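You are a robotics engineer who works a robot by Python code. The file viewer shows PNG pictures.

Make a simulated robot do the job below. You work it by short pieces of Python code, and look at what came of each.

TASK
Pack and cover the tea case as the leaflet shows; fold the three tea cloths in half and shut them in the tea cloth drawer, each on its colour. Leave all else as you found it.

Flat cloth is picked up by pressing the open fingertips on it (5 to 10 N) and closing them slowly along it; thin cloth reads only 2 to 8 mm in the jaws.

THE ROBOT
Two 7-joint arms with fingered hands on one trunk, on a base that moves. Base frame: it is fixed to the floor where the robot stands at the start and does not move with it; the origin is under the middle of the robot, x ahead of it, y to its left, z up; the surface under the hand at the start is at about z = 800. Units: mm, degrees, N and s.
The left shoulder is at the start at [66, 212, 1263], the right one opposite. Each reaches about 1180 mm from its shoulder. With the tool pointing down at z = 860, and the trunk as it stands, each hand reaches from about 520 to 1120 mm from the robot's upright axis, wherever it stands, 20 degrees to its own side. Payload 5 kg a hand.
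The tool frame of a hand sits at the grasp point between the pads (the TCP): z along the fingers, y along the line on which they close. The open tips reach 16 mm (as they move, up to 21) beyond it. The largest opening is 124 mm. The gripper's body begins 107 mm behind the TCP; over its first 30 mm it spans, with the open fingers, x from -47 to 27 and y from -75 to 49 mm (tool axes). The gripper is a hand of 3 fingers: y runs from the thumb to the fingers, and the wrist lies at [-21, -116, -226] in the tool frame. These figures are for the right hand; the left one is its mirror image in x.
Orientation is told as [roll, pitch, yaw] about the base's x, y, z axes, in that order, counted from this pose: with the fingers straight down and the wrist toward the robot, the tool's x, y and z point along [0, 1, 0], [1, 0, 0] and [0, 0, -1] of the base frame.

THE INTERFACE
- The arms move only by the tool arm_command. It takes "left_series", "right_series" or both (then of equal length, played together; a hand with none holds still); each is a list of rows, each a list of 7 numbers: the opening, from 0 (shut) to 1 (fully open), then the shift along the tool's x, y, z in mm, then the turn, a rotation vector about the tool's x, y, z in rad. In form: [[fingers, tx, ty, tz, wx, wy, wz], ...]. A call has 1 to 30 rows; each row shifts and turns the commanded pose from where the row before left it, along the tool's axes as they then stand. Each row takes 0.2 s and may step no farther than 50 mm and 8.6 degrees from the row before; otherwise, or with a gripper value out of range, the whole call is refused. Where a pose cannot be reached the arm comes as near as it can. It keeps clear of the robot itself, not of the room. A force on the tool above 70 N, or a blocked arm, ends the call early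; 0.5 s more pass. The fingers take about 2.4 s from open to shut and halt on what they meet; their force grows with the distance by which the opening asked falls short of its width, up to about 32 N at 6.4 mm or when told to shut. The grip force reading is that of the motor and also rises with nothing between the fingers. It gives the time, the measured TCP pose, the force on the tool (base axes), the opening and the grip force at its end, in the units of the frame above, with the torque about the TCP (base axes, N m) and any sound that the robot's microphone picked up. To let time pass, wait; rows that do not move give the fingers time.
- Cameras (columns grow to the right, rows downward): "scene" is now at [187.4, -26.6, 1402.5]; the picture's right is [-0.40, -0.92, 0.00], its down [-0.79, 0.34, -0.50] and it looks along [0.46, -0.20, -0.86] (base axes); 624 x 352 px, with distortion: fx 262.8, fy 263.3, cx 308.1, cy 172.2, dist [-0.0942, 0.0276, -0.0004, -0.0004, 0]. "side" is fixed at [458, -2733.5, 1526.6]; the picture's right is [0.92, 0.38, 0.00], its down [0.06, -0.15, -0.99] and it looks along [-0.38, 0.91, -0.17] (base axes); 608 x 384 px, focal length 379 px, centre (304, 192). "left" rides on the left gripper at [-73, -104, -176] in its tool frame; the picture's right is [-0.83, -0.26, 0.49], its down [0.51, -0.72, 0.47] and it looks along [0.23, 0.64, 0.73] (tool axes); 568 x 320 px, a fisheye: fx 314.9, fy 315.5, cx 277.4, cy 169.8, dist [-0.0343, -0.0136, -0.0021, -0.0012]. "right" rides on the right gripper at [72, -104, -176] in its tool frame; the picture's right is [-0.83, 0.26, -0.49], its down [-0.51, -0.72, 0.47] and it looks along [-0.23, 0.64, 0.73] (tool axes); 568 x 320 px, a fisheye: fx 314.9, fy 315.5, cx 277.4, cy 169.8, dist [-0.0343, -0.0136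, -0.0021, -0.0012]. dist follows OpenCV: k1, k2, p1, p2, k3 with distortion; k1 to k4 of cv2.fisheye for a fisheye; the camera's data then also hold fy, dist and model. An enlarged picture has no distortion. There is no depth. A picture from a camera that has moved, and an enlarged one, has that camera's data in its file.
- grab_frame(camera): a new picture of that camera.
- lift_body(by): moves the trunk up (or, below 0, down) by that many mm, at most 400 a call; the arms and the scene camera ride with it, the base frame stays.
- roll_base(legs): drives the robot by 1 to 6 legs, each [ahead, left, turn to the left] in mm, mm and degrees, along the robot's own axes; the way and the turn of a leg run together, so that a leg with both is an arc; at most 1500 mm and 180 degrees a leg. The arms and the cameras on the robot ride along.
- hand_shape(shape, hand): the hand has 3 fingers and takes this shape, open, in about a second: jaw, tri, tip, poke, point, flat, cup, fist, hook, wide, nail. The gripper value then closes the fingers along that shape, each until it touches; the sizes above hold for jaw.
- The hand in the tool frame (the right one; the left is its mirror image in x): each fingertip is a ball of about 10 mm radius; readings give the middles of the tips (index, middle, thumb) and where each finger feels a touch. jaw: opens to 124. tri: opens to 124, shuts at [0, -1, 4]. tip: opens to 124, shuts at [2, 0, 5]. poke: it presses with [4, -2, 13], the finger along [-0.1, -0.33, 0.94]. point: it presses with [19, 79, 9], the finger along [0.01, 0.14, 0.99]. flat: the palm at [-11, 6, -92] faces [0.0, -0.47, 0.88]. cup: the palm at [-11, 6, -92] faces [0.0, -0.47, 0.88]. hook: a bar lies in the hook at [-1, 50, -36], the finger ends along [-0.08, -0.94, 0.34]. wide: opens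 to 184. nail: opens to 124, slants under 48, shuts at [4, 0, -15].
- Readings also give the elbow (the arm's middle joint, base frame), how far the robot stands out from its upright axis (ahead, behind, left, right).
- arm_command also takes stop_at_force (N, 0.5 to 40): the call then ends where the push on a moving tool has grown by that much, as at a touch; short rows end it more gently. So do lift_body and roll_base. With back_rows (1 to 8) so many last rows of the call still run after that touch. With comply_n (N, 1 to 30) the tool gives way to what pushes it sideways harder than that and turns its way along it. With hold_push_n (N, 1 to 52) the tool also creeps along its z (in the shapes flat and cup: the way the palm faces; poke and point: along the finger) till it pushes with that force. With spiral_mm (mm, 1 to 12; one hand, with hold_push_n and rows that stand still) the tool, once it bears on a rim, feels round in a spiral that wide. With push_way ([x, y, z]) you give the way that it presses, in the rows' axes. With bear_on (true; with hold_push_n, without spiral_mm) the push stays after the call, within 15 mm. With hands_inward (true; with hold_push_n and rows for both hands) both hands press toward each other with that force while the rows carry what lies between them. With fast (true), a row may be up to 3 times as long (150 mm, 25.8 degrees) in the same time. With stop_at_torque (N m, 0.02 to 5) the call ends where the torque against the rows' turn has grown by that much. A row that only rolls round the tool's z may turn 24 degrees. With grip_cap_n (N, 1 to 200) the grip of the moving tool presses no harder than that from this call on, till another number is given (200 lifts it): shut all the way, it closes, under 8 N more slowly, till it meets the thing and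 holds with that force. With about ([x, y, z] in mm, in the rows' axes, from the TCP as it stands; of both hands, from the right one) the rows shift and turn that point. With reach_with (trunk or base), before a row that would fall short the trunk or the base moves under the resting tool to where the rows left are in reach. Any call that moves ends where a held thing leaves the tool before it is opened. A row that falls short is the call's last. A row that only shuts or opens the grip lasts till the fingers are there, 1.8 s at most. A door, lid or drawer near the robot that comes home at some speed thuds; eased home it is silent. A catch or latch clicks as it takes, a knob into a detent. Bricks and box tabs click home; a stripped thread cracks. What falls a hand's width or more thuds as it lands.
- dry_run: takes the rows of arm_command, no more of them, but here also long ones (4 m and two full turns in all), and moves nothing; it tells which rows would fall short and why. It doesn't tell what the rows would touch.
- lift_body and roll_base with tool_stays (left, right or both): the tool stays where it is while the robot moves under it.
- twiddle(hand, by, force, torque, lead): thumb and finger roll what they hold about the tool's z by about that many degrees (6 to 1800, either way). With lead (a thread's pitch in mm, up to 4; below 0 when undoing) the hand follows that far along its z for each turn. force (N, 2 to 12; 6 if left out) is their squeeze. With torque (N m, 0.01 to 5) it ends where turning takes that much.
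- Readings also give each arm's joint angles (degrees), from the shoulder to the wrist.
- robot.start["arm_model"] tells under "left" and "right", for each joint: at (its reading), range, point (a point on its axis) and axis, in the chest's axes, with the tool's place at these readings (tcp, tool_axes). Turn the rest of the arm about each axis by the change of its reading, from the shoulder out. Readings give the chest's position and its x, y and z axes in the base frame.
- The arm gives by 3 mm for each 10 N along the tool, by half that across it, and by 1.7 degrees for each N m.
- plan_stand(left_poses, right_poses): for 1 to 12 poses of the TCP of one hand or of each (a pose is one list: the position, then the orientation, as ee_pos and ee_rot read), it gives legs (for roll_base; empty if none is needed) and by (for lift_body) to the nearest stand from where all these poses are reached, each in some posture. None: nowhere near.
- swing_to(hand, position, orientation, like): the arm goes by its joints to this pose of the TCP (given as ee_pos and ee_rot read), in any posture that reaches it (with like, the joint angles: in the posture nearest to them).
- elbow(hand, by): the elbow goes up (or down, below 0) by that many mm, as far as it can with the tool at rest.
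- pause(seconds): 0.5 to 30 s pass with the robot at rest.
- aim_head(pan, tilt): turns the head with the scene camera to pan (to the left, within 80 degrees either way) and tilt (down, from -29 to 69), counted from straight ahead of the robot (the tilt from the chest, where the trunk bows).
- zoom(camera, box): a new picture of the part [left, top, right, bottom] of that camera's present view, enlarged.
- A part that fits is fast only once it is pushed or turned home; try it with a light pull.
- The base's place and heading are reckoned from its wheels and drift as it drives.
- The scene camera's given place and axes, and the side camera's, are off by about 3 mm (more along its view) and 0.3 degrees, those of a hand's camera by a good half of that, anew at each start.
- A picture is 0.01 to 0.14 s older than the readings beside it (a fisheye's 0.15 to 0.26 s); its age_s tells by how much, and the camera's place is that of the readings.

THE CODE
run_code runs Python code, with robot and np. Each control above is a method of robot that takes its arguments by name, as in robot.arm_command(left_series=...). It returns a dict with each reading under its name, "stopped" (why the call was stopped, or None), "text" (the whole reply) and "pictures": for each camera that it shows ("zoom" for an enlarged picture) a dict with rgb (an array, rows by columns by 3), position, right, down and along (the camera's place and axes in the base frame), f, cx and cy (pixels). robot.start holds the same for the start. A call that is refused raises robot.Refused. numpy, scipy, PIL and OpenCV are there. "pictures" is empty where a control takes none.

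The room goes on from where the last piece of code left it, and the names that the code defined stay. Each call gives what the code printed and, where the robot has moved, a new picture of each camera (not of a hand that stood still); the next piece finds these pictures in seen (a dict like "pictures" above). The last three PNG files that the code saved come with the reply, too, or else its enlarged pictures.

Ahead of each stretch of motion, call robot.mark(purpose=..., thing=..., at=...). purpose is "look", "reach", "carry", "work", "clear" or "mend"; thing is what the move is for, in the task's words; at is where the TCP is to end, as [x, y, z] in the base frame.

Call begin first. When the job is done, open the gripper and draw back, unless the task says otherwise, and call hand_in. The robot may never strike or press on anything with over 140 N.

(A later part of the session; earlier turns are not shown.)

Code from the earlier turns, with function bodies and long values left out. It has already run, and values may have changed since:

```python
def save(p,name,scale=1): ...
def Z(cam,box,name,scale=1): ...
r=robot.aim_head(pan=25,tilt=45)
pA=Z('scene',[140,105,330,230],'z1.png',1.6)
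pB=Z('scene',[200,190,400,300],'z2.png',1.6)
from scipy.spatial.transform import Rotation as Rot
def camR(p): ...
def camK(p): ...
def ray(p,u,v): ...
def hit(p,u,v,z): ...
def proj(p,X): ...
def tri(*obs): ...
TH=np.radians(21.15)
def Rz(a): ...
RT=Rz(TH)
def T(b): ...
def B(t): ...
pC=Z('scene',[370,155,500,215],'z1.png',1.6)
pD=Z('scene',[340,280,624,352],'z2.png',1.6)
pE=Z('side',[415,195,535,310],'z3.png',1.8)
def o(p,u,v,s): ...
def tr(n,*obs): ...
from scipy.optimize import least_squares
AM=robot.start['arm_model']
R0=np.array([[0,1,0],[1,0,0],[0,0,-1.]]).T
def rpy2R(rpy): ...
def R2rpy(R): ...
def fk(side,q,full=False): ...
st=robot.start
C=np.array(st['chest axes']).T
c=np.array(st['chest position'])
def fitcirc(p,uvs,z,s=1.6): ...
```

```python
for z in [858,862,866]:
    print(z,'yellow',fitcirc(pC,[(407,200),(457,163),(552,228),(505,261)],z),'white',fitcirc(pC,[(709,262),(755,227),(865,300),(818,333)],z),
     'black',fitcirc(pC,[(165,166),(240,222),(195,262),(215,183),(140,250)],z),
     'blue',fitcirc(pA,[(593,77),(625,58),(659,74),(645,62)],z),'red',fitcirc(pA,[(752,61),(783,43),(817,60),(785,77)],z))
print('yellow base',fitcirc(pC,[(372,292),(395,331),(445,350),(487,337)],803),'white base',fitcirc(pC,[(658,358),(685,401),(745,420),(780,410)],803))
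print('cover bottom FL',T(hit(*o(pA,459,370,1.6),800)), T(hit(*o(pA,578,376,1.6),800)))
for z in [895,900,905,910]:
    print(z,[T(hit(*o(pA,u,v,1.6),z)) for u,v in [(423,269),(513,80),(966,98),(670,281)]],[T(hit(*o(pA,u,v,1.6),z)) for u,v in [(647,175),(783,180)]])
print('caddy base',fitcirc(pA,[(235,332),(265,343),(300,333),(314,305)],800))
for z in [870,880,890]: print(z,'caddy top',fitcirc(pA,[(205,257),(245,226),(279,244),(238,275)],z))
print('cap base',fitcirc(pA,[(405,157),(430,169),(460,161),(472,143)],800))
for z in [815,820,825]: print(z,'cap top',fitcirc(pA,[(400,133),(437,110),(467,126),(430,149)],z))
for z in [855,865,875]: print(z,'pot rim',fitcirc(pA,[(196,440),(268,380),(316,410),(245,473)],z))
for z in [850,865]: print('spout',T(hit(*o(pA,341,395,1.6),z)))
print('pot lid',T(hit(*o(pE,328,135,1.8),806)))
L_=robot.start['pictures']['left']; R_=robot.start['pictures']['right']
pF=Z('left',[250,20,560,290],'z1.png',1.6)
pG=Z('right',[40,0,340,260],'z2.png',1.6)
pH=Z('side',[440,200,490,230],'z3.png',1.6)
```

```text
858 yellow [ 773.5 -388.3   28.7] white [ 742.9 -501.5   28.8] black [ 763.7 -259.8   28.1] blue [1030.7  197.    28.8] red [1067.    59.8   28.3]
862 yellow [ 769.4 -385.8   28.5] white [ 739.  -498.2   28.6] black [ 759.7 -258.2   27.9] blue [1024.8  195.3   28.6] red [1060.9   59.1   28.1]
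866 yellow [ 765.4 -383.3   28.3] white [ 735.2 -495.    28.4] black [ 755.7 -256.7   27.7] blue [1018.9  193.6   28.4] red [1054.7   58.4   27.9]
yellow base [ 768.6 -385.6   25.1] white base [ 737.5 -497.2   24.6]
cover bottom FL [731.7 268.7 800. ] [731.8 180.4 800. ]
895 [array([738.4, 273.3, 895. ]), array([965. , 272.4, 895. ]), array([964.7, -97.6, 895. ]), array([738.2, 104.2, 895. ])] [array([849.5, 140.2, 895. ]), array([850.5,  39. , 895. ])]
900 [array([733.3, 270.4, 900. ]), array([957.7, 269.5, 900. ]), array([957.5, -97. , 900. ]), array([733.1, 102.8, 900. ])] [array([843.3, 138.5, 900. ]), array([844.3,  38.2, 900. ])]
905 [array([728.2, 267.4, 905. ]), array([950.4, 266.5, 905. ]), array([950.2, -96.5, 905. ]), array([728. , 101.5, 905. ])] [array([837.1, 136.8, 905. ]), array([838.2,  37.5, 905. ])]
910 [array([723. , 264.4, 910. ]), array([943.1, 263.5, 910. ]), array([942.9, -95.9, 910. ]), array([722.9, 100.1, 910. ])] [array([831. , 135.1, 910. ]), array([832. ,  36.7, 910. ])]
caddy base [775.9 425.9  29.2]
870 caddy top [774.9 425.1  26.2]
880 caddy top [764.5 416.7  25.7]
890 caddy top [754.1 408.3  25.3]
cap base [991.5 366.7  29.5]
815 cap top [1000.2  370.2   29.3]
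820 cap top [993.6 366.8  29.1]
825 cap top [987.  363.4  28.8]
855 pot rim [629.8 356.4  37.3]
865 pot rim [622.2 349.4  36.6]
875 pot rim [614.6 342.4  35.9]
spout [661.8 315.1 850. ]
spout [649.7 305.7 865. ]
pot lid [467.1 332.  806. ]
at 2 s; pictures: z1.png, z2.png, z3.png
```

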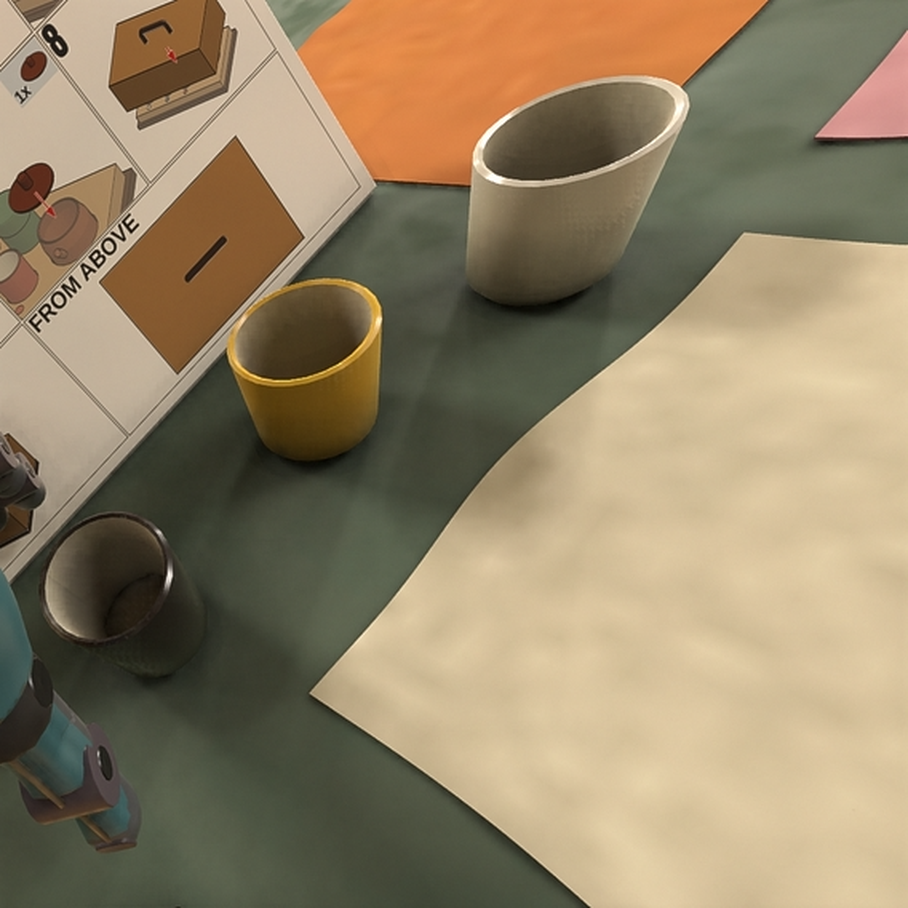

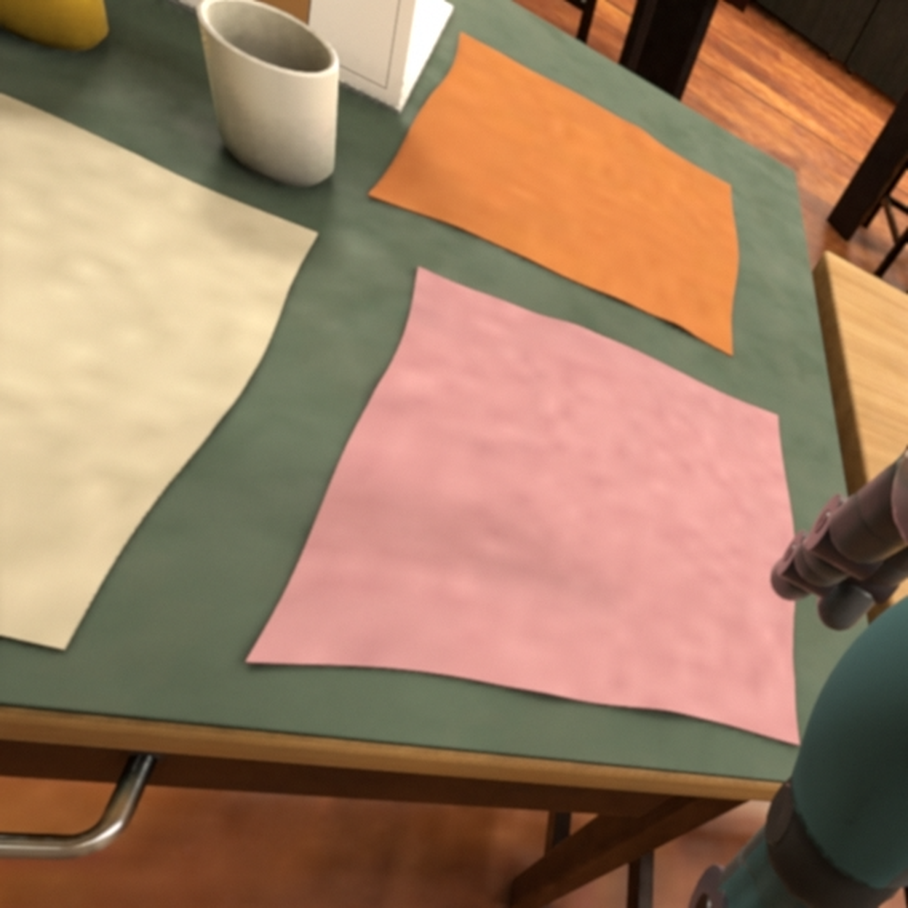

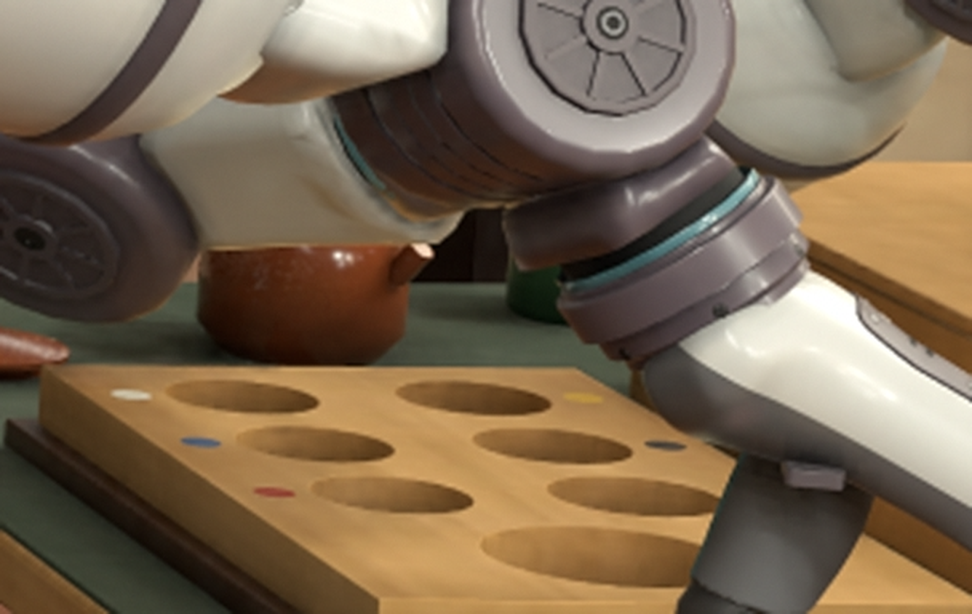

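```python
tr('cream BL',o(pC,213,437,1.6),o(pF,310,694,1.6))
tr('cream BR',o(pC,845,482,1.6),o(pF,744,233,1.6))
tr('cream BR',o(pC,845,482,1.6),o(pG,318,233,1.6))
tr('cream BR',o(pF,744,233,1.6),o(pG,318,233,1.6))
tr('pink BL',o(pC,971,478,1.6),o(pF,815,139,1.6))
tr('pink BL',o(pC,971,478,1.6),o(pG,419,267,1.6))
tr('pink BL',o(pF,815,139,1.6),o(pG,419,267,1.6))
tr('pink FL',o(pD,696,372,1.6),o(pG,246,662,1.6))
tr('pink BR',o(pD,827,80,1.6),o(pG,778,415,1.6))
tr('cream FR',o(pD,621,373,1.6),o(pG,66,650,1.6))
tr('leaflet',o(pC,730,205,1.6),o(pF,376,187,1.6),o(pG,399,110,1.6))
for n,uv in dict(pFR=(798,744),oFL=(369,196),oFR=(733,354),oBR=(731,183),oBL=(461,32)).items(): print(n,T(hit(*o(pG,*uv,1.6),802)))
for z in [858,862,866]:
    print(z,'yellow',fitcirc(pF,[(227,348),(325,278),(383,315),(280,386)],z),'white',fitcirc(pF,[(471,155),(635,75),(690,100),(520,187)],z),
     'black',fitcirc(pF,[(39,592),(115,511),(174,570),(100,645)],z))
print('yellow base',fitcirc(pF,[(265,440),(310,461),(355,448),(377,415)],802),'white base',fitcirc(pF,[(468,282),(520,306),(575,295),(612,268)],802))
```

```text
cream BL T [ 691.5 -280.4  799.5] [2.0, 2.0]
cream BR T [ 685.3 -528.4  804.1] [2.2, 2.2]
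cream BR T [ 688.  -530.2  800. ] [1.3, 1.3]
cream BR T [ 686.1 -531.6  803.5] [0.5, 0.5]
pink BL T [ 688.8 -577.3  806.2] [1.7, 1.7]
pink BL T [ 691.9 -580.4  801.4] [1.0, 1.0]
pink BL T [ 689.7 -581.3  804.8] [0.4, 0.4]
pink FL T [ 430.1 -573.   799.5] [1.1, 1.1]
pink BR T [ 683.7 -827.5  804.3] [0.9, 0.9]
cream FR T [ 426.4 -522.9  797.5] [0.9, 0.9]
leaflet T [ 840.  -538.8  805.6] [1.7, 2.3, 0.9]
pFR [ 426.9 -822.4  802. ]
oFL [ 738.7 -544.1  802. ]
oFR [ 737.7 -793.   802. ]
oBR [1001.8 -799.9  802. ]
oBL [ 999.6 -550.7  802. ]
858 yellow [ 773.2 -394.8   30. ] white [ 742.5 -512.4   30.3] black [ 762.5 -260.7   29.8]
862 yellow [ 770.3 -391.8   29.4] white [ 740.3 -506.7   29.6] black [ 759.8 -260.7   29.1]
866 yellow [ 767.3 -388.8   28.7] white [ 738.  -501.    28.9] black [ 757.1 -260.7   28.4]
yellow base [ 769.5 -391.8   25.8] white base [ 739.5 -504.9   25.4]
at 2 s; pictures: none, as the robot has not moved
```

```python
LO=np.array([r[0] for r in AM['left']['range']]);HI=np.array([r[1] for r in AM['left']['range']])
def RTool(yaw=0,pitch=0,roll=0):
    # orientation in the table frame -> base matrix. pitch<0 tips the fingers ahead
    return RT@Rot.from_euler('xyz',[roll,pitch,yaw],degrees=True).as_matrix()@R0
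def chest_for(xy,hd,c0=np.array([50.1,-1.3,1271.4]),C0=np.array(robot.start['chest axes']).T):
    Rb=Rz(np.radians(hd)); return Rb@c0+np.array([xy[0],xy[1],0]),Rb@C0
def ik(side,P,R,ch,q0,j3=None,w=0.02):
    c,C=ch; Pc=C.T@(np.array(P)-c); Rc=C.T@R
    def f(q):
        p,A=fk(side,q); e=[p-Pc,200*Rot.from_matrix(A@Rc.T).as_rotvec(),w*(q-q0)]
        if j3 is not None: e.append([2*(q[2]-j3)])
        return np.concatenate(e)
    s=least_squares(f,np.clip(q0,LO+.1,HI-.1),bounds=(LO,HI),max_nfev=60)
    p,A,pts,_=fk(side,s.x,True)
    return s.x,np.linalg.norm(p-Pc)+200*np.linalg.norm(Rot.from_matrix(A@Rc.T).as_rotvec()),pts@C.T+c
qh=np.array([30,70,-10,100,60,-50,30.])
poses={'right':[(769,-388,860,0),(760,-260,860,0),(739,-501,860,0),(605,123,870,0),(605,47,870,0),(516,123,870,0),(516,123,960,0)],
'left':[(769,-388,860,0),(760,-260,860,0),(739,-501,860,0),(605,123,870,0),(516,123,870,0),(516,-27,870,0),(516,-27,960,0),(1025,194,860,0),(1061,57,860,0),(1061,57,990,0),(775,425,860,0),(991,366,820,0),(623,350,850,55),(560,-114,860,-75),(467,332,830,0),(560,-114,890,0),(843,88,935,0),(559,0,1050,0)]}
for bx,by in [(-20,0)]:
    ch=chest_for(B([bx,by,0])[:2],21.15)
    for s in poses:
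        for p in poses[s]:
            q,e,pts=ik(s,B(p[:3]),RTool(p[3]),ch,qh)
            print(s,p,q.round(0),round(e,1),'elbow',T(pts[3]).round(0))
```

```text
right (769, -388, 860, 0) [ 57.  49. -28.  98.  41. -70.  26.] 0.0 elbow [ 246. -564. 1002.]
right (760, -260, 860, 0) [ 59.  41. -33. 104.  32. -78.  35.] 0.0 elbow [ 283. -509.  967.]
right (739, -501, 860, 0) [ 51.  58. -23.  95.  51. -63.  18.] 0.0 elbow [ 192. -613. 1040.]
right (605, 123, 870, 0) [  61.   10.  -56.  113.    5. -105.   57.] 0.0 elbow [ 346. -264.  890.]
right (605, 47, 870, 0) [  58.   17.  -50.  119.    7. -103.   53.] 0.0 elbow [ 318. -323.  882.]
right (516, 123, 870, 0) [  57.   10.  -60.  123.    0. -112.   61.] 0.0 elbow [ 313. -267.  866.]
right (516, 123, 960, 0) [  84.   16.  -74.  127.   28. -115.   86.] 0.1 elbow [ 456. -309. 1030.]
left (769, -388, 860, 0) [ 80. -22. -57.  53.   4. -81.  59.] 0.0 elbow [ 413.    2. 1032.]
left (760, -260, 860, 0) [ 73.  -7. -55.  77.   5. -89.  55.] 0.0 elbow [414. 120. 965.]
left (739, -501, 860, 0) [ 97. -23. -90.  50.  35. -68.  82.] 54.0 elbow [ 453.  -10. 1130.]
left (605, 123, 870, 0) [ 51.  36. -38. 127.  19. -95.  49.] 0.0 elbow [250. 470. 914.]
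left (516, 123, 870, 0) [ 43.  38. -38. 138.  16. -99.  52.] 0.0 elbow [198. 487. 901.]
left (516, -27, 870, 0) [  51.   20.  -51.  131.    3. -109.   55.] 0.0 elbow [269. 345. 859.]
left (516, -27, 960, 0) [  74.   26.  -63.  135.   25. -115.   75.] 0.1 elbow [396. 390. 986.]
left (1025, 194, 860, 0) [ 87.  14. -40.  44.  31. -60.  17.] 0.0 elbow [ 476.  307. 1068.]
left (1061, 57, 860, 0) [100.  -5. -41.  10.  29. -47.  16.] 1.1 elbow [ 514.  146. 1166.]
left (1061, 57, 990, 0) [101.   1. -42.  30.  29. -64.  21.] 0.1 elbow [ 520.  196. 1176.]
left (775, 425, 860, 0) [ 57.  51. -27.  94.  44. -67.  22.] 0.0 elbow [ 241.  572. 1013.]
left (991, 366, 820, 0) [ 82.  26. -35.  47.  39. -56.   6.] 0.0 elbow [ 432.  400. 1046.]
left (623, 350, 850, 55) [  45.   42.  -26.  119.   11. -111.   81.] 0.0 elbow [205. 521. 933.]
left (560, -114, 860, -75) [ 65.  23. -54. 113.  55. -77.  -9.] 0.0 elbow [355. 370. 931.]
left (467, 332, 830, 0) [  6.  64.  -4. 139.  29. -67.  49.] 0.0 elbow [  13.  640. 1052.]
left (560, -114, 890, 0) [  60.   11.  -57.  120.    5. -110.   59.] 0.0 elbow [338. 270. 885.]
left (843, 88, 935, 0) [ 76.  23. -43.  91.  26. -86.  39.] 0.0 elbow [413. 376. 998.]
left (559, 0, 1050, 0) [  86.   29.  -58.  132.   39. -115.   75.] 0.0 elbow [ 437.  413. 1069.]
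at 2 s; pictures: none, as the robot has not moved
```

```python
def ik_e(side,P,R,ch,q0,ez,w=0.01):
    c,C=ch; Pc=C.T@(np.array(P)-c); Rc=C.T@R
    def f(q):
        p,A,pts,_=fk(side,q,True)
        return np.concatenate([p-Pc,200*Rot.from_matrix(A@Rc.T).as_rotvec(),w*(q-q0),[0.03*((C@pts[3]+c)[2]-ez)]])
    s=least_squares(f,np.clip(q0,LO+.1,HI-.1),bounds=(LO+3,HI-3),max_nfev=60)
    p,A,pts,_=fk(side,s.x,True)
    return s.x,np.linalg.norm(p-Pc)+200*np.linalg.norm(Rot.from_matrix(A@Rc.T).as_rotvec()),pts@C.T+c
ch=chest_for(B([-20,0,0])[:2],21.15)
for s in poses:
    for p in poses[s]:
        q,e,pts=ik_e(s,B(p[:3]),RTool(p[3]),ch,np.array([60,70,-40,110,60,-70,40.]),1230)
        print(s,p,q.round(0),round(e,1),'elbow',T(pts[3]).round(0))
```

```text
right (769, -388, 860, 0) [ 108.   63. -102.   98.   54.  -45.   52.] 0.0 elbow [ 292. -624. 1225.]
right (760, -260, 860, 0) [ 110.   55. -105.  104.   46.  -53.   68.] 0.0 elbow [ 352. -583. 1226.]
right (739, -501, 860, 0) [104.  72. -98.  95.  63. -40.  37.] 0.0 elbow [ 225. -657. 1224.]
right (605, 123, 870, 0) [ 112.   17. -108.  113.   42.  -82.  106.] 0.0 elbow [ 514. -321. 1227.]
right (605, 47, 870, 0) [ 112.   27. -109.  119.   40.  -80.  104.] 0.0 elbow [ 490. -397. 1227.]
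right (516, 123, 870, 0) [ 112.   15. -111.  123.   41.  -89.  116.] 0.0 elbow [ 518. -305. 1227.]
right (516, 123, 960, 0) [111.  18. -98. 127.  47. -98. 109.] 0.0 elbow [ 514. -325. 1228.]
left (769, -388, 860, 0) [ 112.  -20. -113.   53.   62.  -64.   87.] 0.0 elbow [ 487.   19. 1226.]
left (760, -260, 860, 0) [ 112.   -2. -109.   77.   52.  -68.   93.] 0.0 elbow [ 524.  164. 1227.]
left (739, -501, 860, 0) [ 97. -20. -90.  55.  34. -67.  84.] 70.3 elbow [ 463.   13. 1125.]
left (605, 123, 870, 0) [ 111.   50. -109.  127.   35.  -71.   92.] 0.0 elbow [ 381.  554. 1226.]
left (516, 123, 870, 0) [ 111.   52. -114.  138.   30.  -78.  100.] 0.0 elbow [ 368.  566. 1226.]
left (516, -27, 870, 0) [ 112.   28. -112.  131.   36.  -87.  112.] 0.0 elbow [ 483.  409. 1227.]
left (516, -27, 960, 0) [111.  31. -98. 135.  45. -95. 104.] 0.0 elbow [ 474.  429. 1228.]
left (1025, 194, 860, 0) [ 112.   20. -114.   44.   85.  -38.   36.] 0.0 elbow [ 508.  343. 1223.]
left (1061, 57, 860, 0) [101.  -7. -33.   6.  22. -45.  14.] 1.3 elbow [ 515.  136. 1180.]
left (1061, 57, 990, 0) [110.   6. -82.  30.  64. -56.  29.] 0.0 elbow [ 526.  223. 1226.]
left (775, 425, 860, 0) [ 108.   65. -102.   94.   58.  -42.   46.] 0.0 elbow [ 280.  629. 1225.]
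left (991, 366, 820, 0) [ 112.   31. -121.   47.   98.  -29.   21.] 0.0 elbow [ 471.  433. 1221.]
left (623, 350, 850, 55) [ 109.   61. -108.  119.   43.  -90.  121.] 0.0 elbow [ 306.  613. 1225.]
left (560, -114, 860, -75) [ 112.   30. -109.  113.   69.  -36.   16.] 0.0 elbow [ 480.  417. 1227.]
left (467, 332, 830, 0) [ 72.  85. -81. 139.  23. -56.  76.] 0.0 elbow [ 105.  685. 1217.]
left (560, -114, 890, 0) [ 112.   19. -107.  120.   42.  -87.  109.] 0.0 elbow [ 511.  331. 1228.]
left (843, 88, 935, 0) [111.  35. -96.  91.  52. -64.  68.] 0.0 elbow [ 459.  456. 1227.]
left (559, 0, 1050, 0) [110.  36. -82. 132.  52. -99.  91.] 0.0 elbow [ 455.  462. 1228.]
at 2 s; pictures: none, as the robot has not moved
```

```python
from scipy.spatial.transform import Slerp
last=dict(robot.start); last.update({k:v for k,v in r.items() if k!='pictures'})
G={'left':1.0,'right':1.0}
def upd(r):
    global last
    last.update({k:v for k,v in r.items()}); return r
def pose(s): return np.array(last[s+'_ee_pos'],float),rpy2R(last[s+'_ee_rot'])
def tpose(s):
    P,R=pose(s); return T(P),R2rpy(RT.T@R)
def show(r=None,sides=('left','right')):
    if r is not None and r.get('stopped'): print('STOPPED',r['stopped'])
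    if r is not None:
        for l in r['text'].split('\n'):
            if not (l.startswith('left_') or l.startswith('right_') or l.startswith('chest') or l.startswith('stands') or l.startswith('head') or l.startswith('trunk t') or l.startswith('robot x')): print('  ',l)
    for s in sides:
        p,e=tpose(s); print(s,'T',p,e,'w',last[s+'_width'],'grip',last[s+'_grip_force'],'F',T(last[s+'_contact_force']),'Tq',np.round(T(last[s+'_ft_torque'])*100),'elb',T(last[s+'_elbow']).round(0),'q',np.round(last[s+'_joint angles']))
def dense(P0,Ra,g0,wps):
    # wps: (P base, R base or None, g or None, blend radius)
    Ps=[np.array(P0,float)];Rs=[Ra];gs=[g0];bl=[0]
    for w in wps:
        Ps.append(np.array(w[0],float));Rs.append(w[1] if w[1] is not None else Rs[-1]);gs.append(w[2] if len(w)>2 and w[2] is not None else gs[-1]);bl.append(w[3] if len(w)>3 else 40)
    n=len(Ps)-1; us=np.linspace(0,n,n*120+1); Ps=np.array(Ps)
    P=np.stack([np.interp(us,range(n+1),Ps[:,k]) for k in range(3)],1)
    L=np.linalg.norm(np.diff(Ps,axis=0),axis=1)+1e-9
    for i in range(1,n):
        a=min(bl[i]/L[i-1],.5 if i>1 else .9);b=min(bl[i]/L[i],.5 if i<n-1 else .9)
        if a<1e-3 or b<1e-3: continue
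        A=Ps[i]+(Ps[i-1]-Ps[i])*a;Bq=Ps[i]+(Ps[i+1]-Ps[i])*b
        m=(us>=i-a)&(us<=i+b);t=np.where(us[m]<i,.5*(us[m]-(i-a))/a,.5+.5*(us[m]-i)/b)[:,None]
        P[m]=(1-t)**2*A+2*t*(1-t)*Ps[i]+t**2*Bq
    R=Slerp(range(n+1),Rot.from_matrix(np.array(Rs)))(us)
    return P,R,np.interp(us,range(n+1),gs)
def timed(P,R,g,v,w,acc,vend):
    ds=np.linalg.norm(np.diff(P,axis=0),axis=1);da=np.degrees((R[:-1].inv()*R[1:]).magnitude())
    e=np.maximum(np.maximum(ds/v,da/w),np.abs(np.diff(g))/0.09)+1e-6; s=np.concatenate([[0],np.cumsum(e)])
    m=(s[1:]+s[:-1])/2; a=acc/v
    sp=np.minimum(1,np.minimum(np.sqrt(2*a*m+.02),np.sqrt(2*a*vend*(s[-1]-m)+.01)))
    return np.concatenate([[0],np.cumsum(e/sp)])
def mkrows(s,wps,v=42,w=7.5,acc=16,vend=.6,n=None,start=None):
    P0,Ra=start if start is not None else pose(s)
    P,R,g=dense(P0,Ra,G[s],wps); t=timed(P,R,g,v,w,acc,vend)
    if n is None: n=max(1,int(np.ceil(t[-1])))
    tt=np.linspace(0,t[-1],n+1); Pi=np.stack([np.interp(tt,t,P[:,k]) for k in range(3)],1); Ri=Slerp(t,R)(tt); gi=np.interp(tt,t,g)
    rows=[]
    for k in range(n):
        rows.append([float(np.clip(gi[k+1],0,1))]+[float(x) for x in Ri[k].inv().apply(Pi[k+1]-Pi[k])]+[float(x) for x in (Ri[k].inv()*Ri[k+1]).as_rotvec()])
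    return rows
def send(rows,dry=False,**kw):
    n=len(next(iter(rows.values()))); k=int(np.ceil(n/30)); cuts=np.linspace(0,n,k+1).round().astype(int)
    for a,b in zip(cuts[:-1],cuts[1:]):
        r=upd(robot.arm_command(**{s+'_series':rows[s][a:b] for s in rows},**kw))
        for s in rows: G[s]=rows[s][b-1][0]
        if r['stopped'] or 'short' in r['text']: break
    return r
def plan(left=None,right=None,**kw):
    d={s:w for s,w in (('left',left),('right',right)) if w is not None}
    n=max(len(mkrows(s,d[s],**kw)) for s in d)
    return {s:mkrows(s,d[s],n=n,**kw) for s in d}
def dry(rows):
    print({s:len(rows[s]) for s in rows},robot.dry_run(**{s+'_series':rows[s][:30] for s in rows})['text'])
def W(x,y,z,yaw=None,g=None,bl=40,pitch=0,roll=0): return (B([x,y,z]),None if yaw is None else RTool(yaw,pitch,roll),g,bl)
rows=plan(left=[([790,60,985],None,None,70),([740,440,1030],None,0.7,0)])
dry(rows)
robot.mark(purpose='clear',thing='left hand away from the cups, over the tea case',at=[740,440,1030])
r=send(rows); show(r)
```

```text
{'left': 15} every row is in reach
left fingertips at the last pose, as now bent (base frame): [[811.0, 431.0, 1027.0], [811.0, 456.0, 1026.0], [668.0, 440.0, 1029.0]]
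   t: 5.0
   left joints allow a turn about the tool's z of: [190.0, -140.0]
left T [ 847.8  143.8 1031.3] [  0.    0.  -21.1] w 87.3 grip 0.0 F [ 0.4 -0.1  0.1] Tq [ 0. -2.  1.] elb [ 455.  435. 1017.] q [ 58.  49.  -8. 106.  47. -90.  18.]
right T [ 383.6 -738.7  912.1] [  0.1  -0.1 -21. ] w 123.6 grip 0.0 F [-0.2 -0.7 -0.3] Tq [2. 3. 2.] elb [-148. -680. 1284.] q [ 13.  94.  -6. 110.  66. -38.  34.]
at 5 s; pictures: scene, left, side
```

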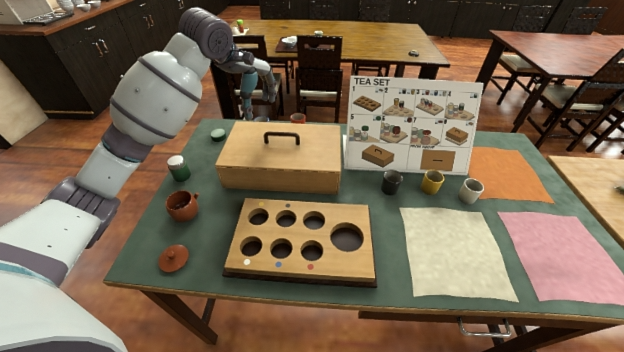

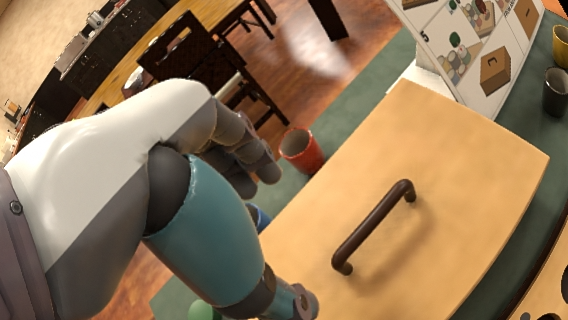

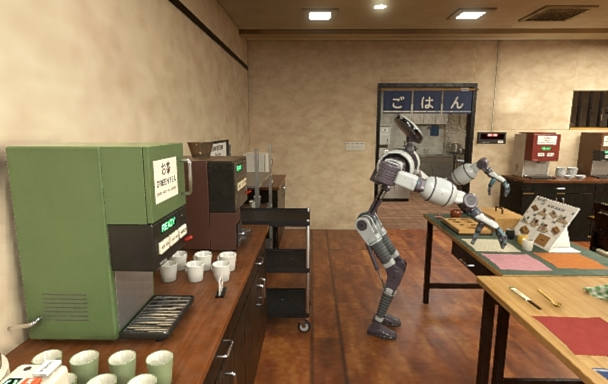

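```python
S1=seen['scene']; L1=seen['left']
p=Z('scene',[343,108,415,148],'z1.png',1.8)
p=Z('scene',[400,110,476,152],'z2.png',1.8)
p=Z('left',[425,15,510,110],'z3.png',1.6)
```

```text
at 5 s; pictures: z1.png, z2.png, z3.png
```

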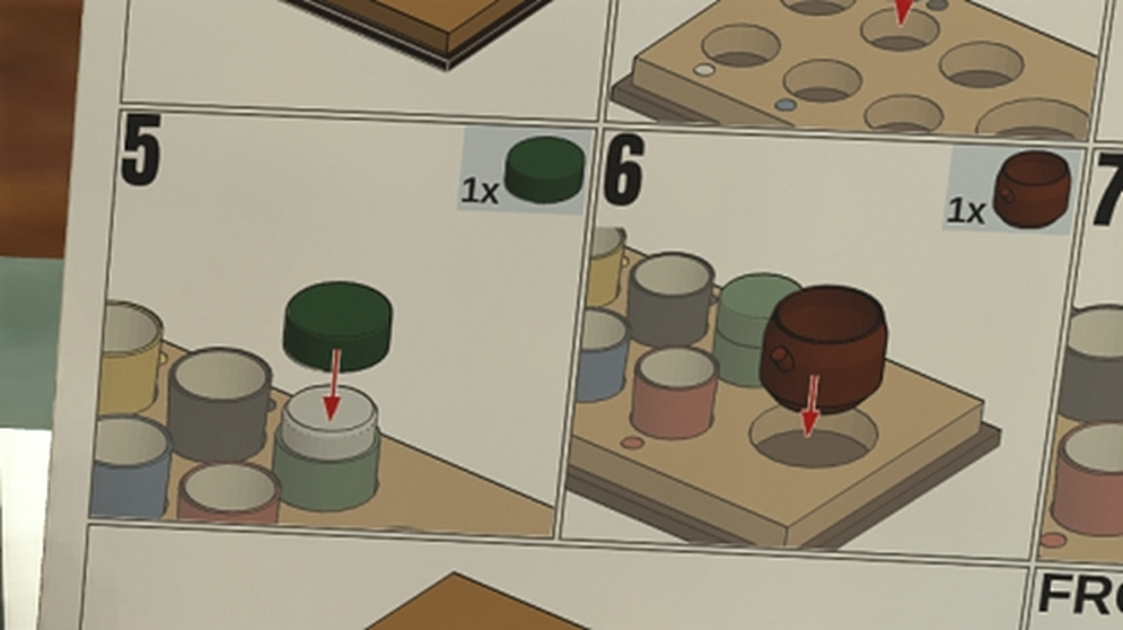

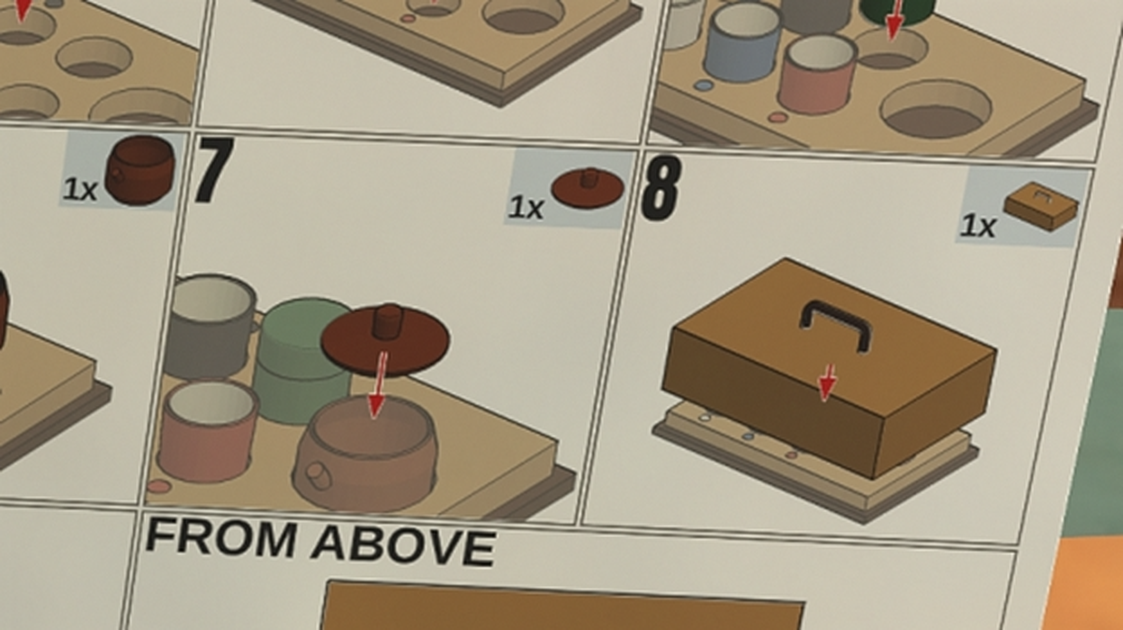

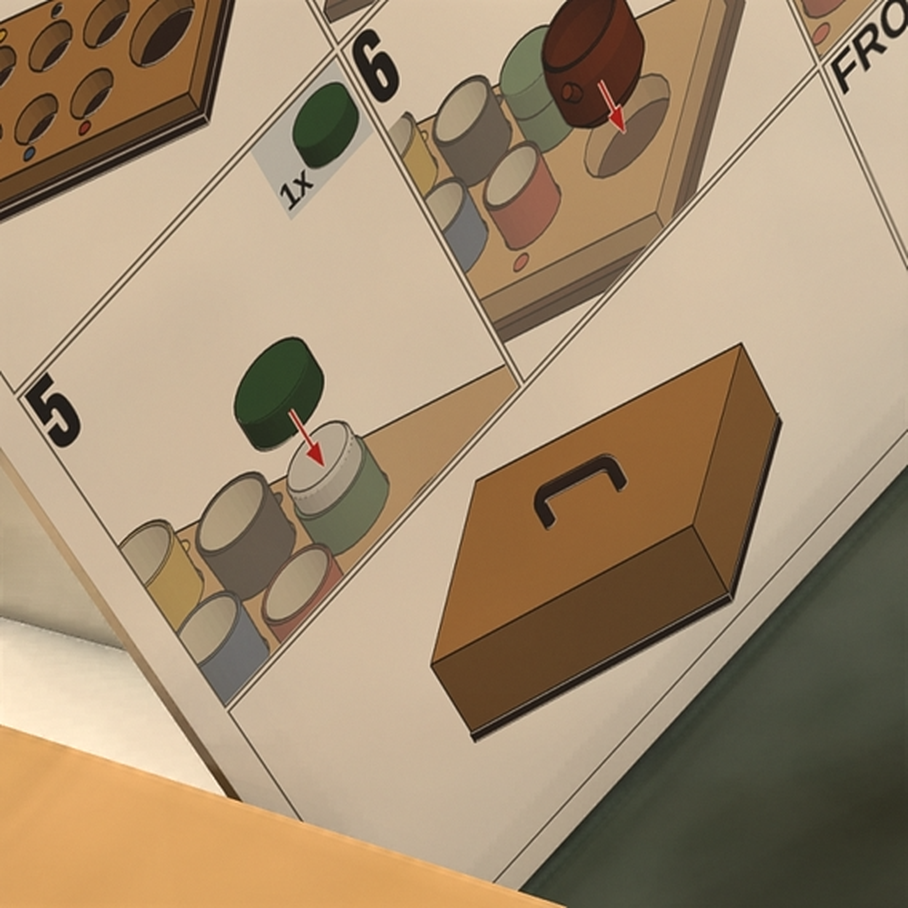

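```python
pT=Z('scene',[215,190,390,295],'z1.png',1.8)
pP=Z('scene',[125,185,230,280],'z2.png',1.8)
pK=Z('scene',[150,120,250,190],'z3.png',1.8)
```

```text
at 5 s; pictures: z1.png, z2.png, z3.png
```

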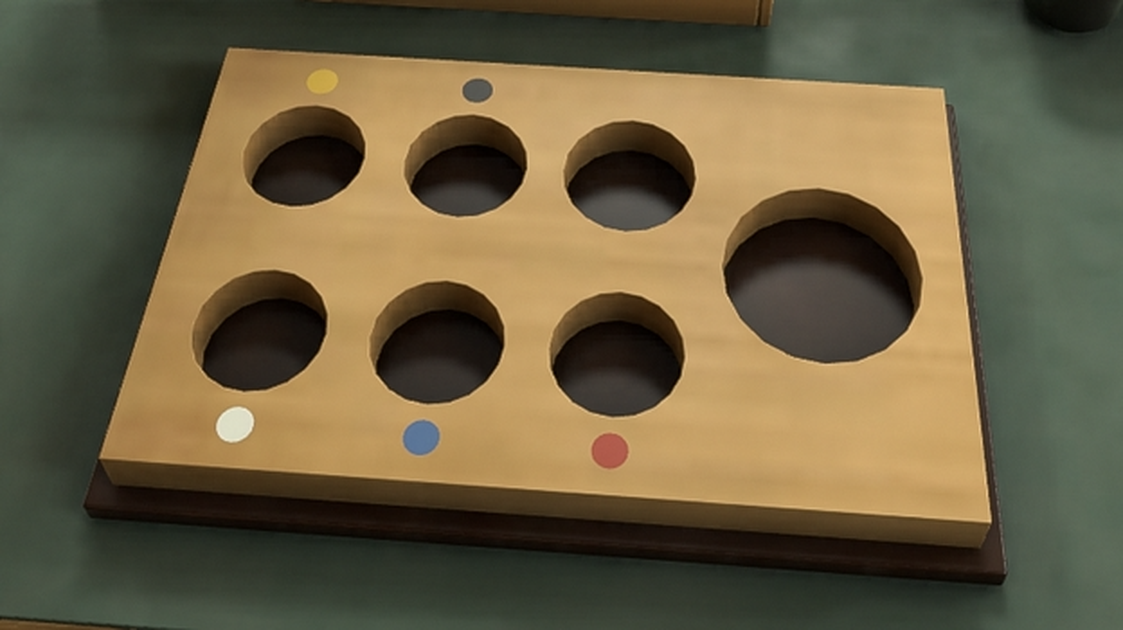

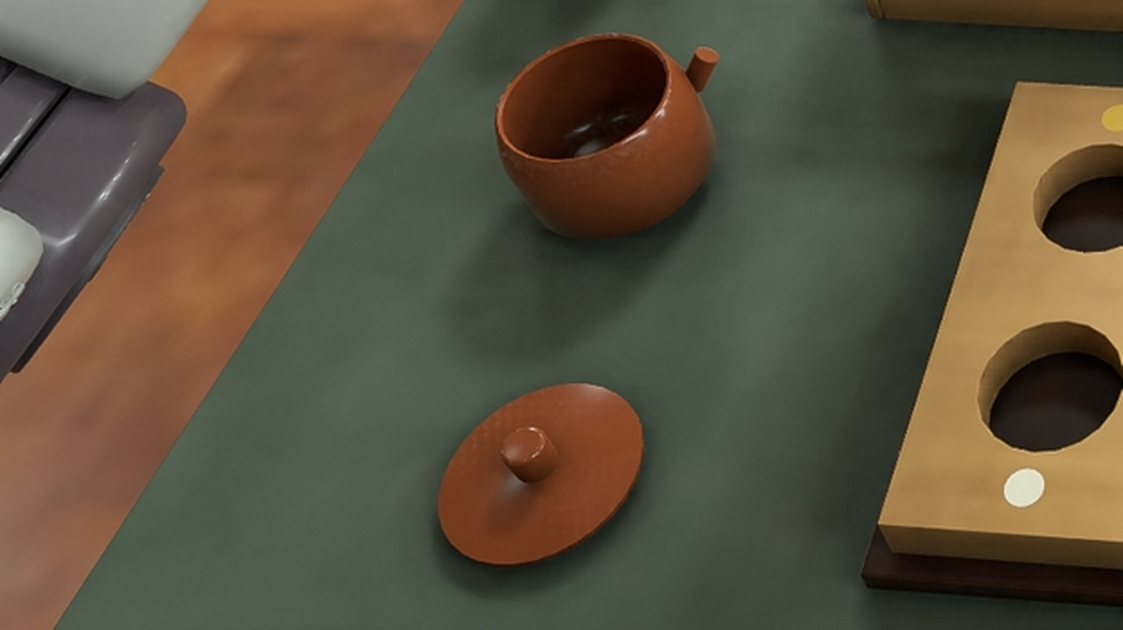

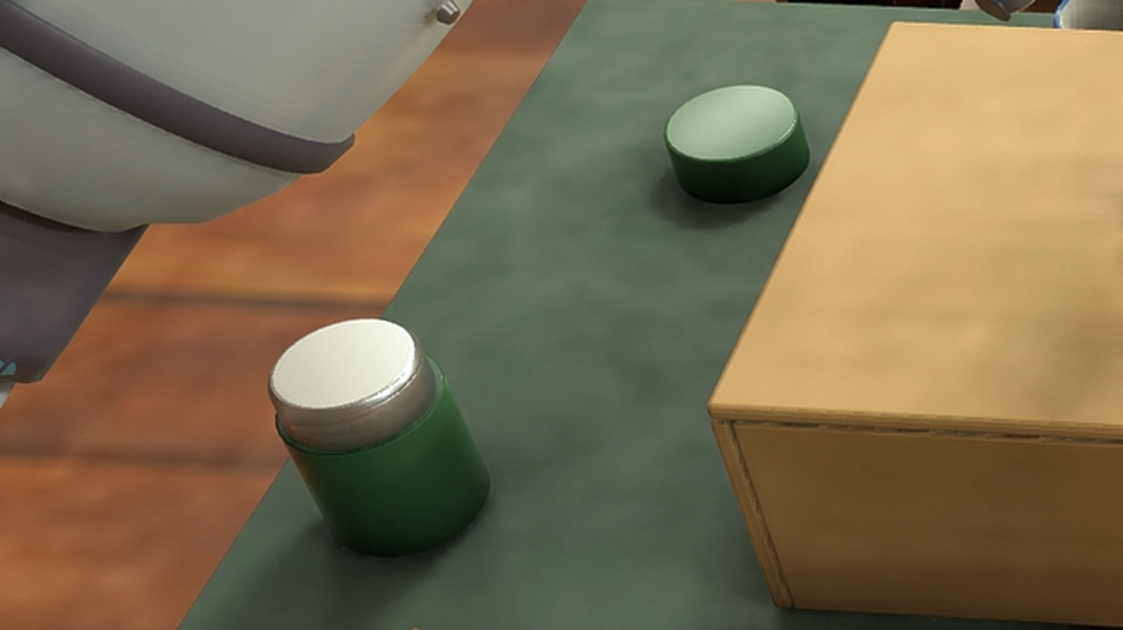

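```python
pL=Z('left',[440,130,568,320],'z1.png',1.6)
pM=Z('left',[230,60,440,290],'z2.png',1.6)
pN=Z('scene',[210,110,350,200],'z3.png',1.8)
```

```text
at 5 s; pictures: z1.png, z2.png, z3.png
```

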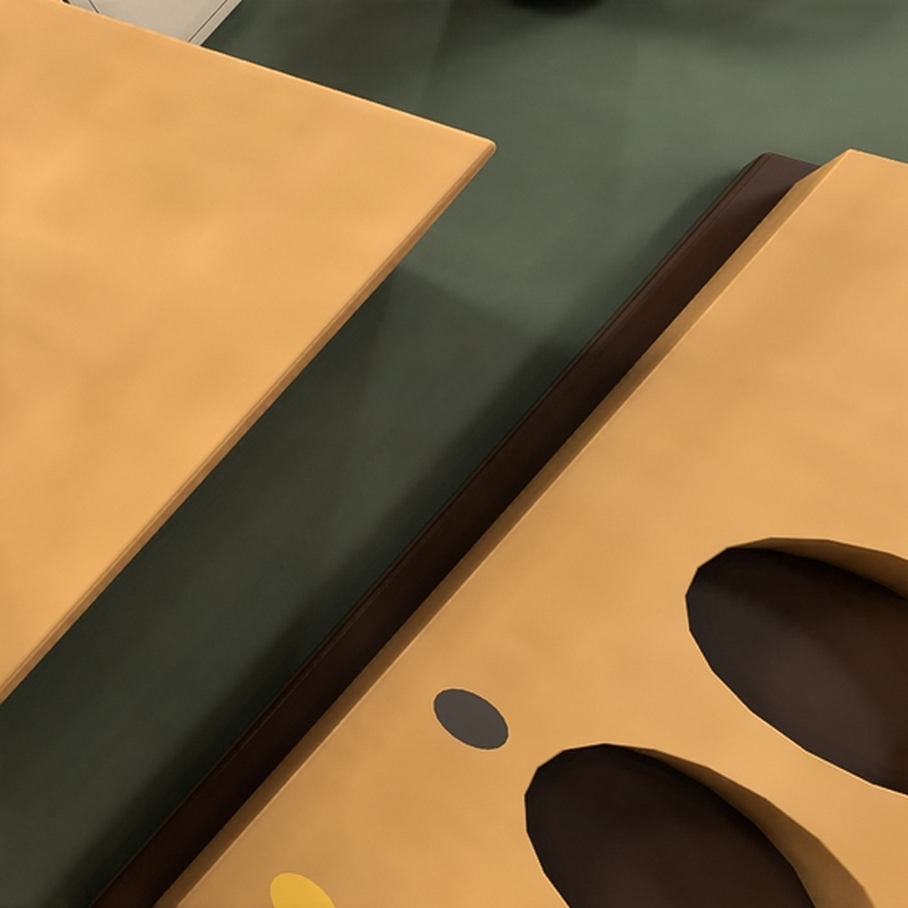

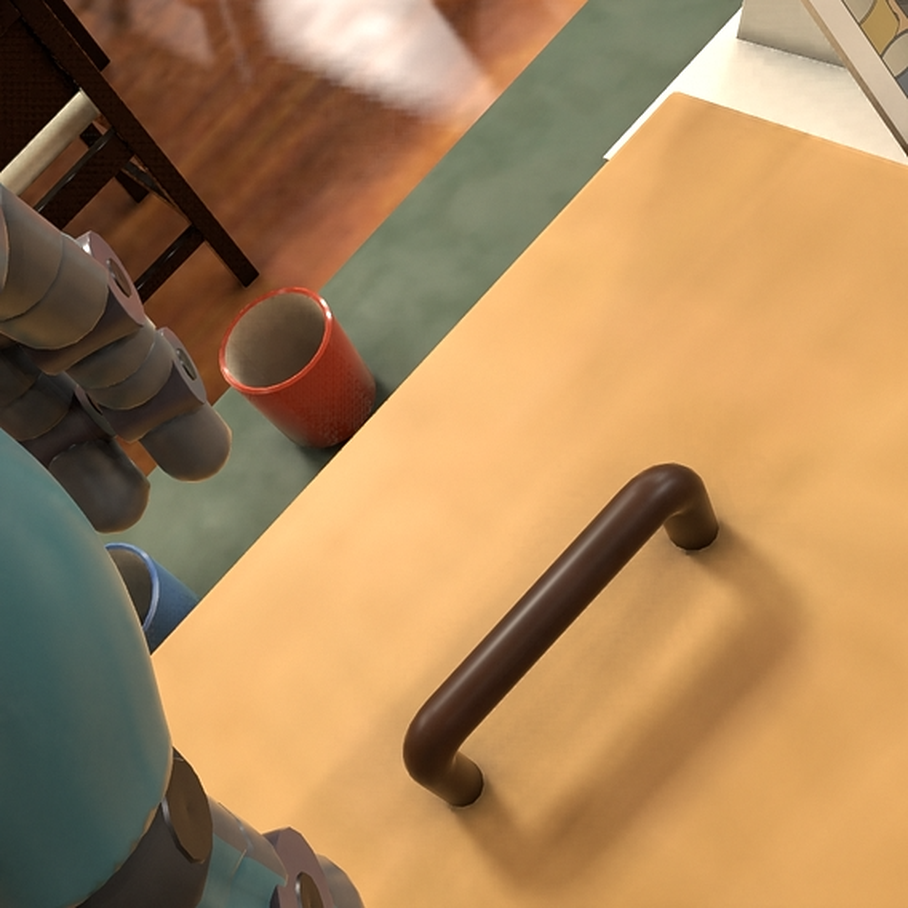

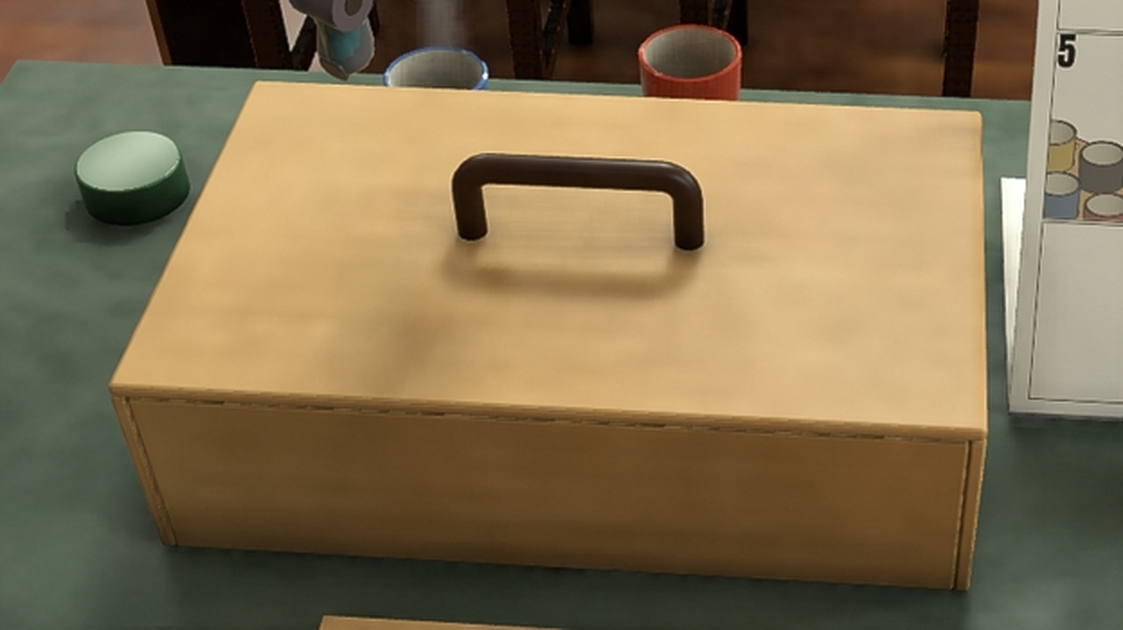

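```python
tr('tray BR',o(pT,944,88,1.8),o(pL,850,149,1.6))
tr('dot black',o(pT,477.5,90,1.8),o(pL,471,719,1.6))
tr('cover FR',o(pN,988,430,1.8),o(pL,496,144,1.6))
tr('cover BR',o(pN,981,112,1.8),o(pM,677,92,1.6))
tr('red rim',o(pN,690,51,1.8),o(pM,276,340,1.6))
tr('handle R foot',o(pN,689,241,1.8),o(pM,693,526,1.6))
tr('handle L foot',o(pN,472,230,1.8),o(pM,459,783,1.6))
print('red',fitcirc(pM,[(219,362),(292,287),(333,320),(255,394)],862),fitcirc(pN,[(638,53),(690,24),(742,50),(690,79)],862,1.8))
print('blue',fitcirc(pM,[(110,543),(145,555),(160,590),(147,628)],862),fitcirc(pN,[(384,76),(437,46),(489,72),(470,53)],862,1.8))
DOTS={n:T(hit(*o(pT,u,v,1.8),838)) for n,(u,v) in dict(y=(322,81),k=(477.5,90),w=(235,424),b=(421,437.5),r=(609.5,450.5),BL=(228,47),BR=(944,88),FR=(991,521),FL=(100,459)).items()}
print(DOTS)
for n,uvs in dict(yellow=[(243,165),(312,105),(365,150),(297,207)],black=[(404,168),(468,114),(527,163),(463,217)],caddy=[(564,175),(630,120),(696,176),(630,231)],white=[(192,338),(270,269),(327,320),(248,391)],blue=[(369,345),(442,281),(505,338),(432,403)],red=[(549,354),(616,292),(686,354),(616,416)],pot=[(723,265),(818,188),(923,280),(827,363)]).items():
    print(n,fitcirc(pT,uvs,838,1.8))
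robot.mark(purpose='reach',thing='yellow cup (face the table)',at=B([624,-550,912]).tolist())
r=upd(robot.roll_base(legs=[[0,0,21.05]])); show(r); print(r['robot x, y, heading'],r['chest position'])
r=upd(robot.aim_head(pan=-5,tilt=50))
```

```text
tray BR T [ 665.4 -176.9  837.7] [0.8, 0.8]
dot black T [647.7  47.  838.8] [1.0, 1.0]
cover FR T [728.8 -96.1 902.2] [0.1, 0.1]
cover BR T [953.8 -97.3 901.8] [0.3, 0.3]
red rim T [1051.2   57.7  867. ] [0.1, 0.1]
handle R foot T [842.2  36.1 902.9] [1.1, 1.1]
handle L foot T [842.5 136.3 902.9] [0.5, 0.5]
red [1057.   57.   29.] [1058.8   58.6   28.2]
blue [1025.   195.    28.8] [1025.3  194.7   28.4]
{'y': array([648.2, 123.7, 838. ]), 'k': array([647.9,  48. , 838. ]), 'w': array([473.1, 124.6, 838. ]), 'b': array([472.6,  49. , 838. ]), 'r': array([472.4, -26.6, 838. ]), 'BL': array([666. , 174.2, 838. ]), 'BR': array([ 664.5, -176.2,  838. ]), 'FR': array([ 454.3, -174.7,  838. ]), 'FL': array([455.1, 174.5, 838. ])}
yellow [605.  123.6  28.3]
black [604.9  48.2  28.5]
caddy [604.7 -27.8  30.4]
white [515.9 124.2  28.3]
blue [515.5  48.6  28.3]
red [515.2 -27.3  28.4]
pot [ 559.5 -114.1   43.3]
   t: 6.6
left T [ 743.8  432.  1032.6] [-0.1  0.1 -0.6] w 87.3 grip 0.0 F [ 0.2  0.  -1. ] Tq [-3.  0. -1.] elb [ 273.  568. 1016.] q [ 58.  49.  -8. 106.  47. -90.  18.]
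right T [ 617.7 -556.1  911.1] [-0.1  0.1 -0.4] w 123.6 grip 0.0 F [-0.7  0.3 -0.1] Tq [ 0.  0. -1.] elb [  97. -691. 1282.] q [ 13.  94.  -6. 110.  66. -38.  34.]
[-0.0, 0.9, 20.5] [44.5, 16.5, 1271.0]
at 8 s; pictures: scene, right, left, side
```

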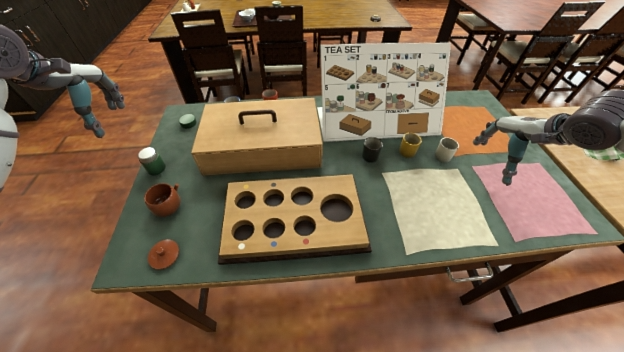

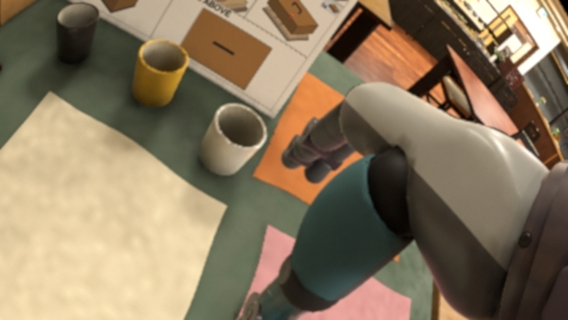

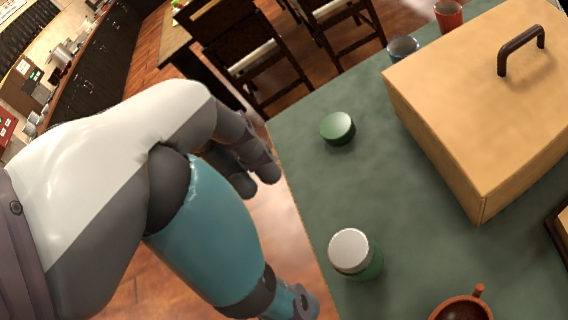

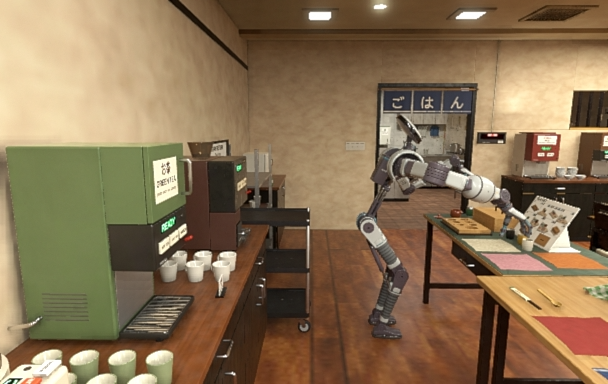

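```python
S2=seen['scene'];L2=seen['left'];R2=seen['right']
pT=Z('scene',[210,168,380,270],'z1.png',1.8)
pC=Z('scene',[355,125,470,185],'z2.png',1.8)
pG=Z('right',[40,0,290,215],'z3.png',1.6)
```

```text
at 8 s; pictures: z1.png, z2.png, z3.png
```

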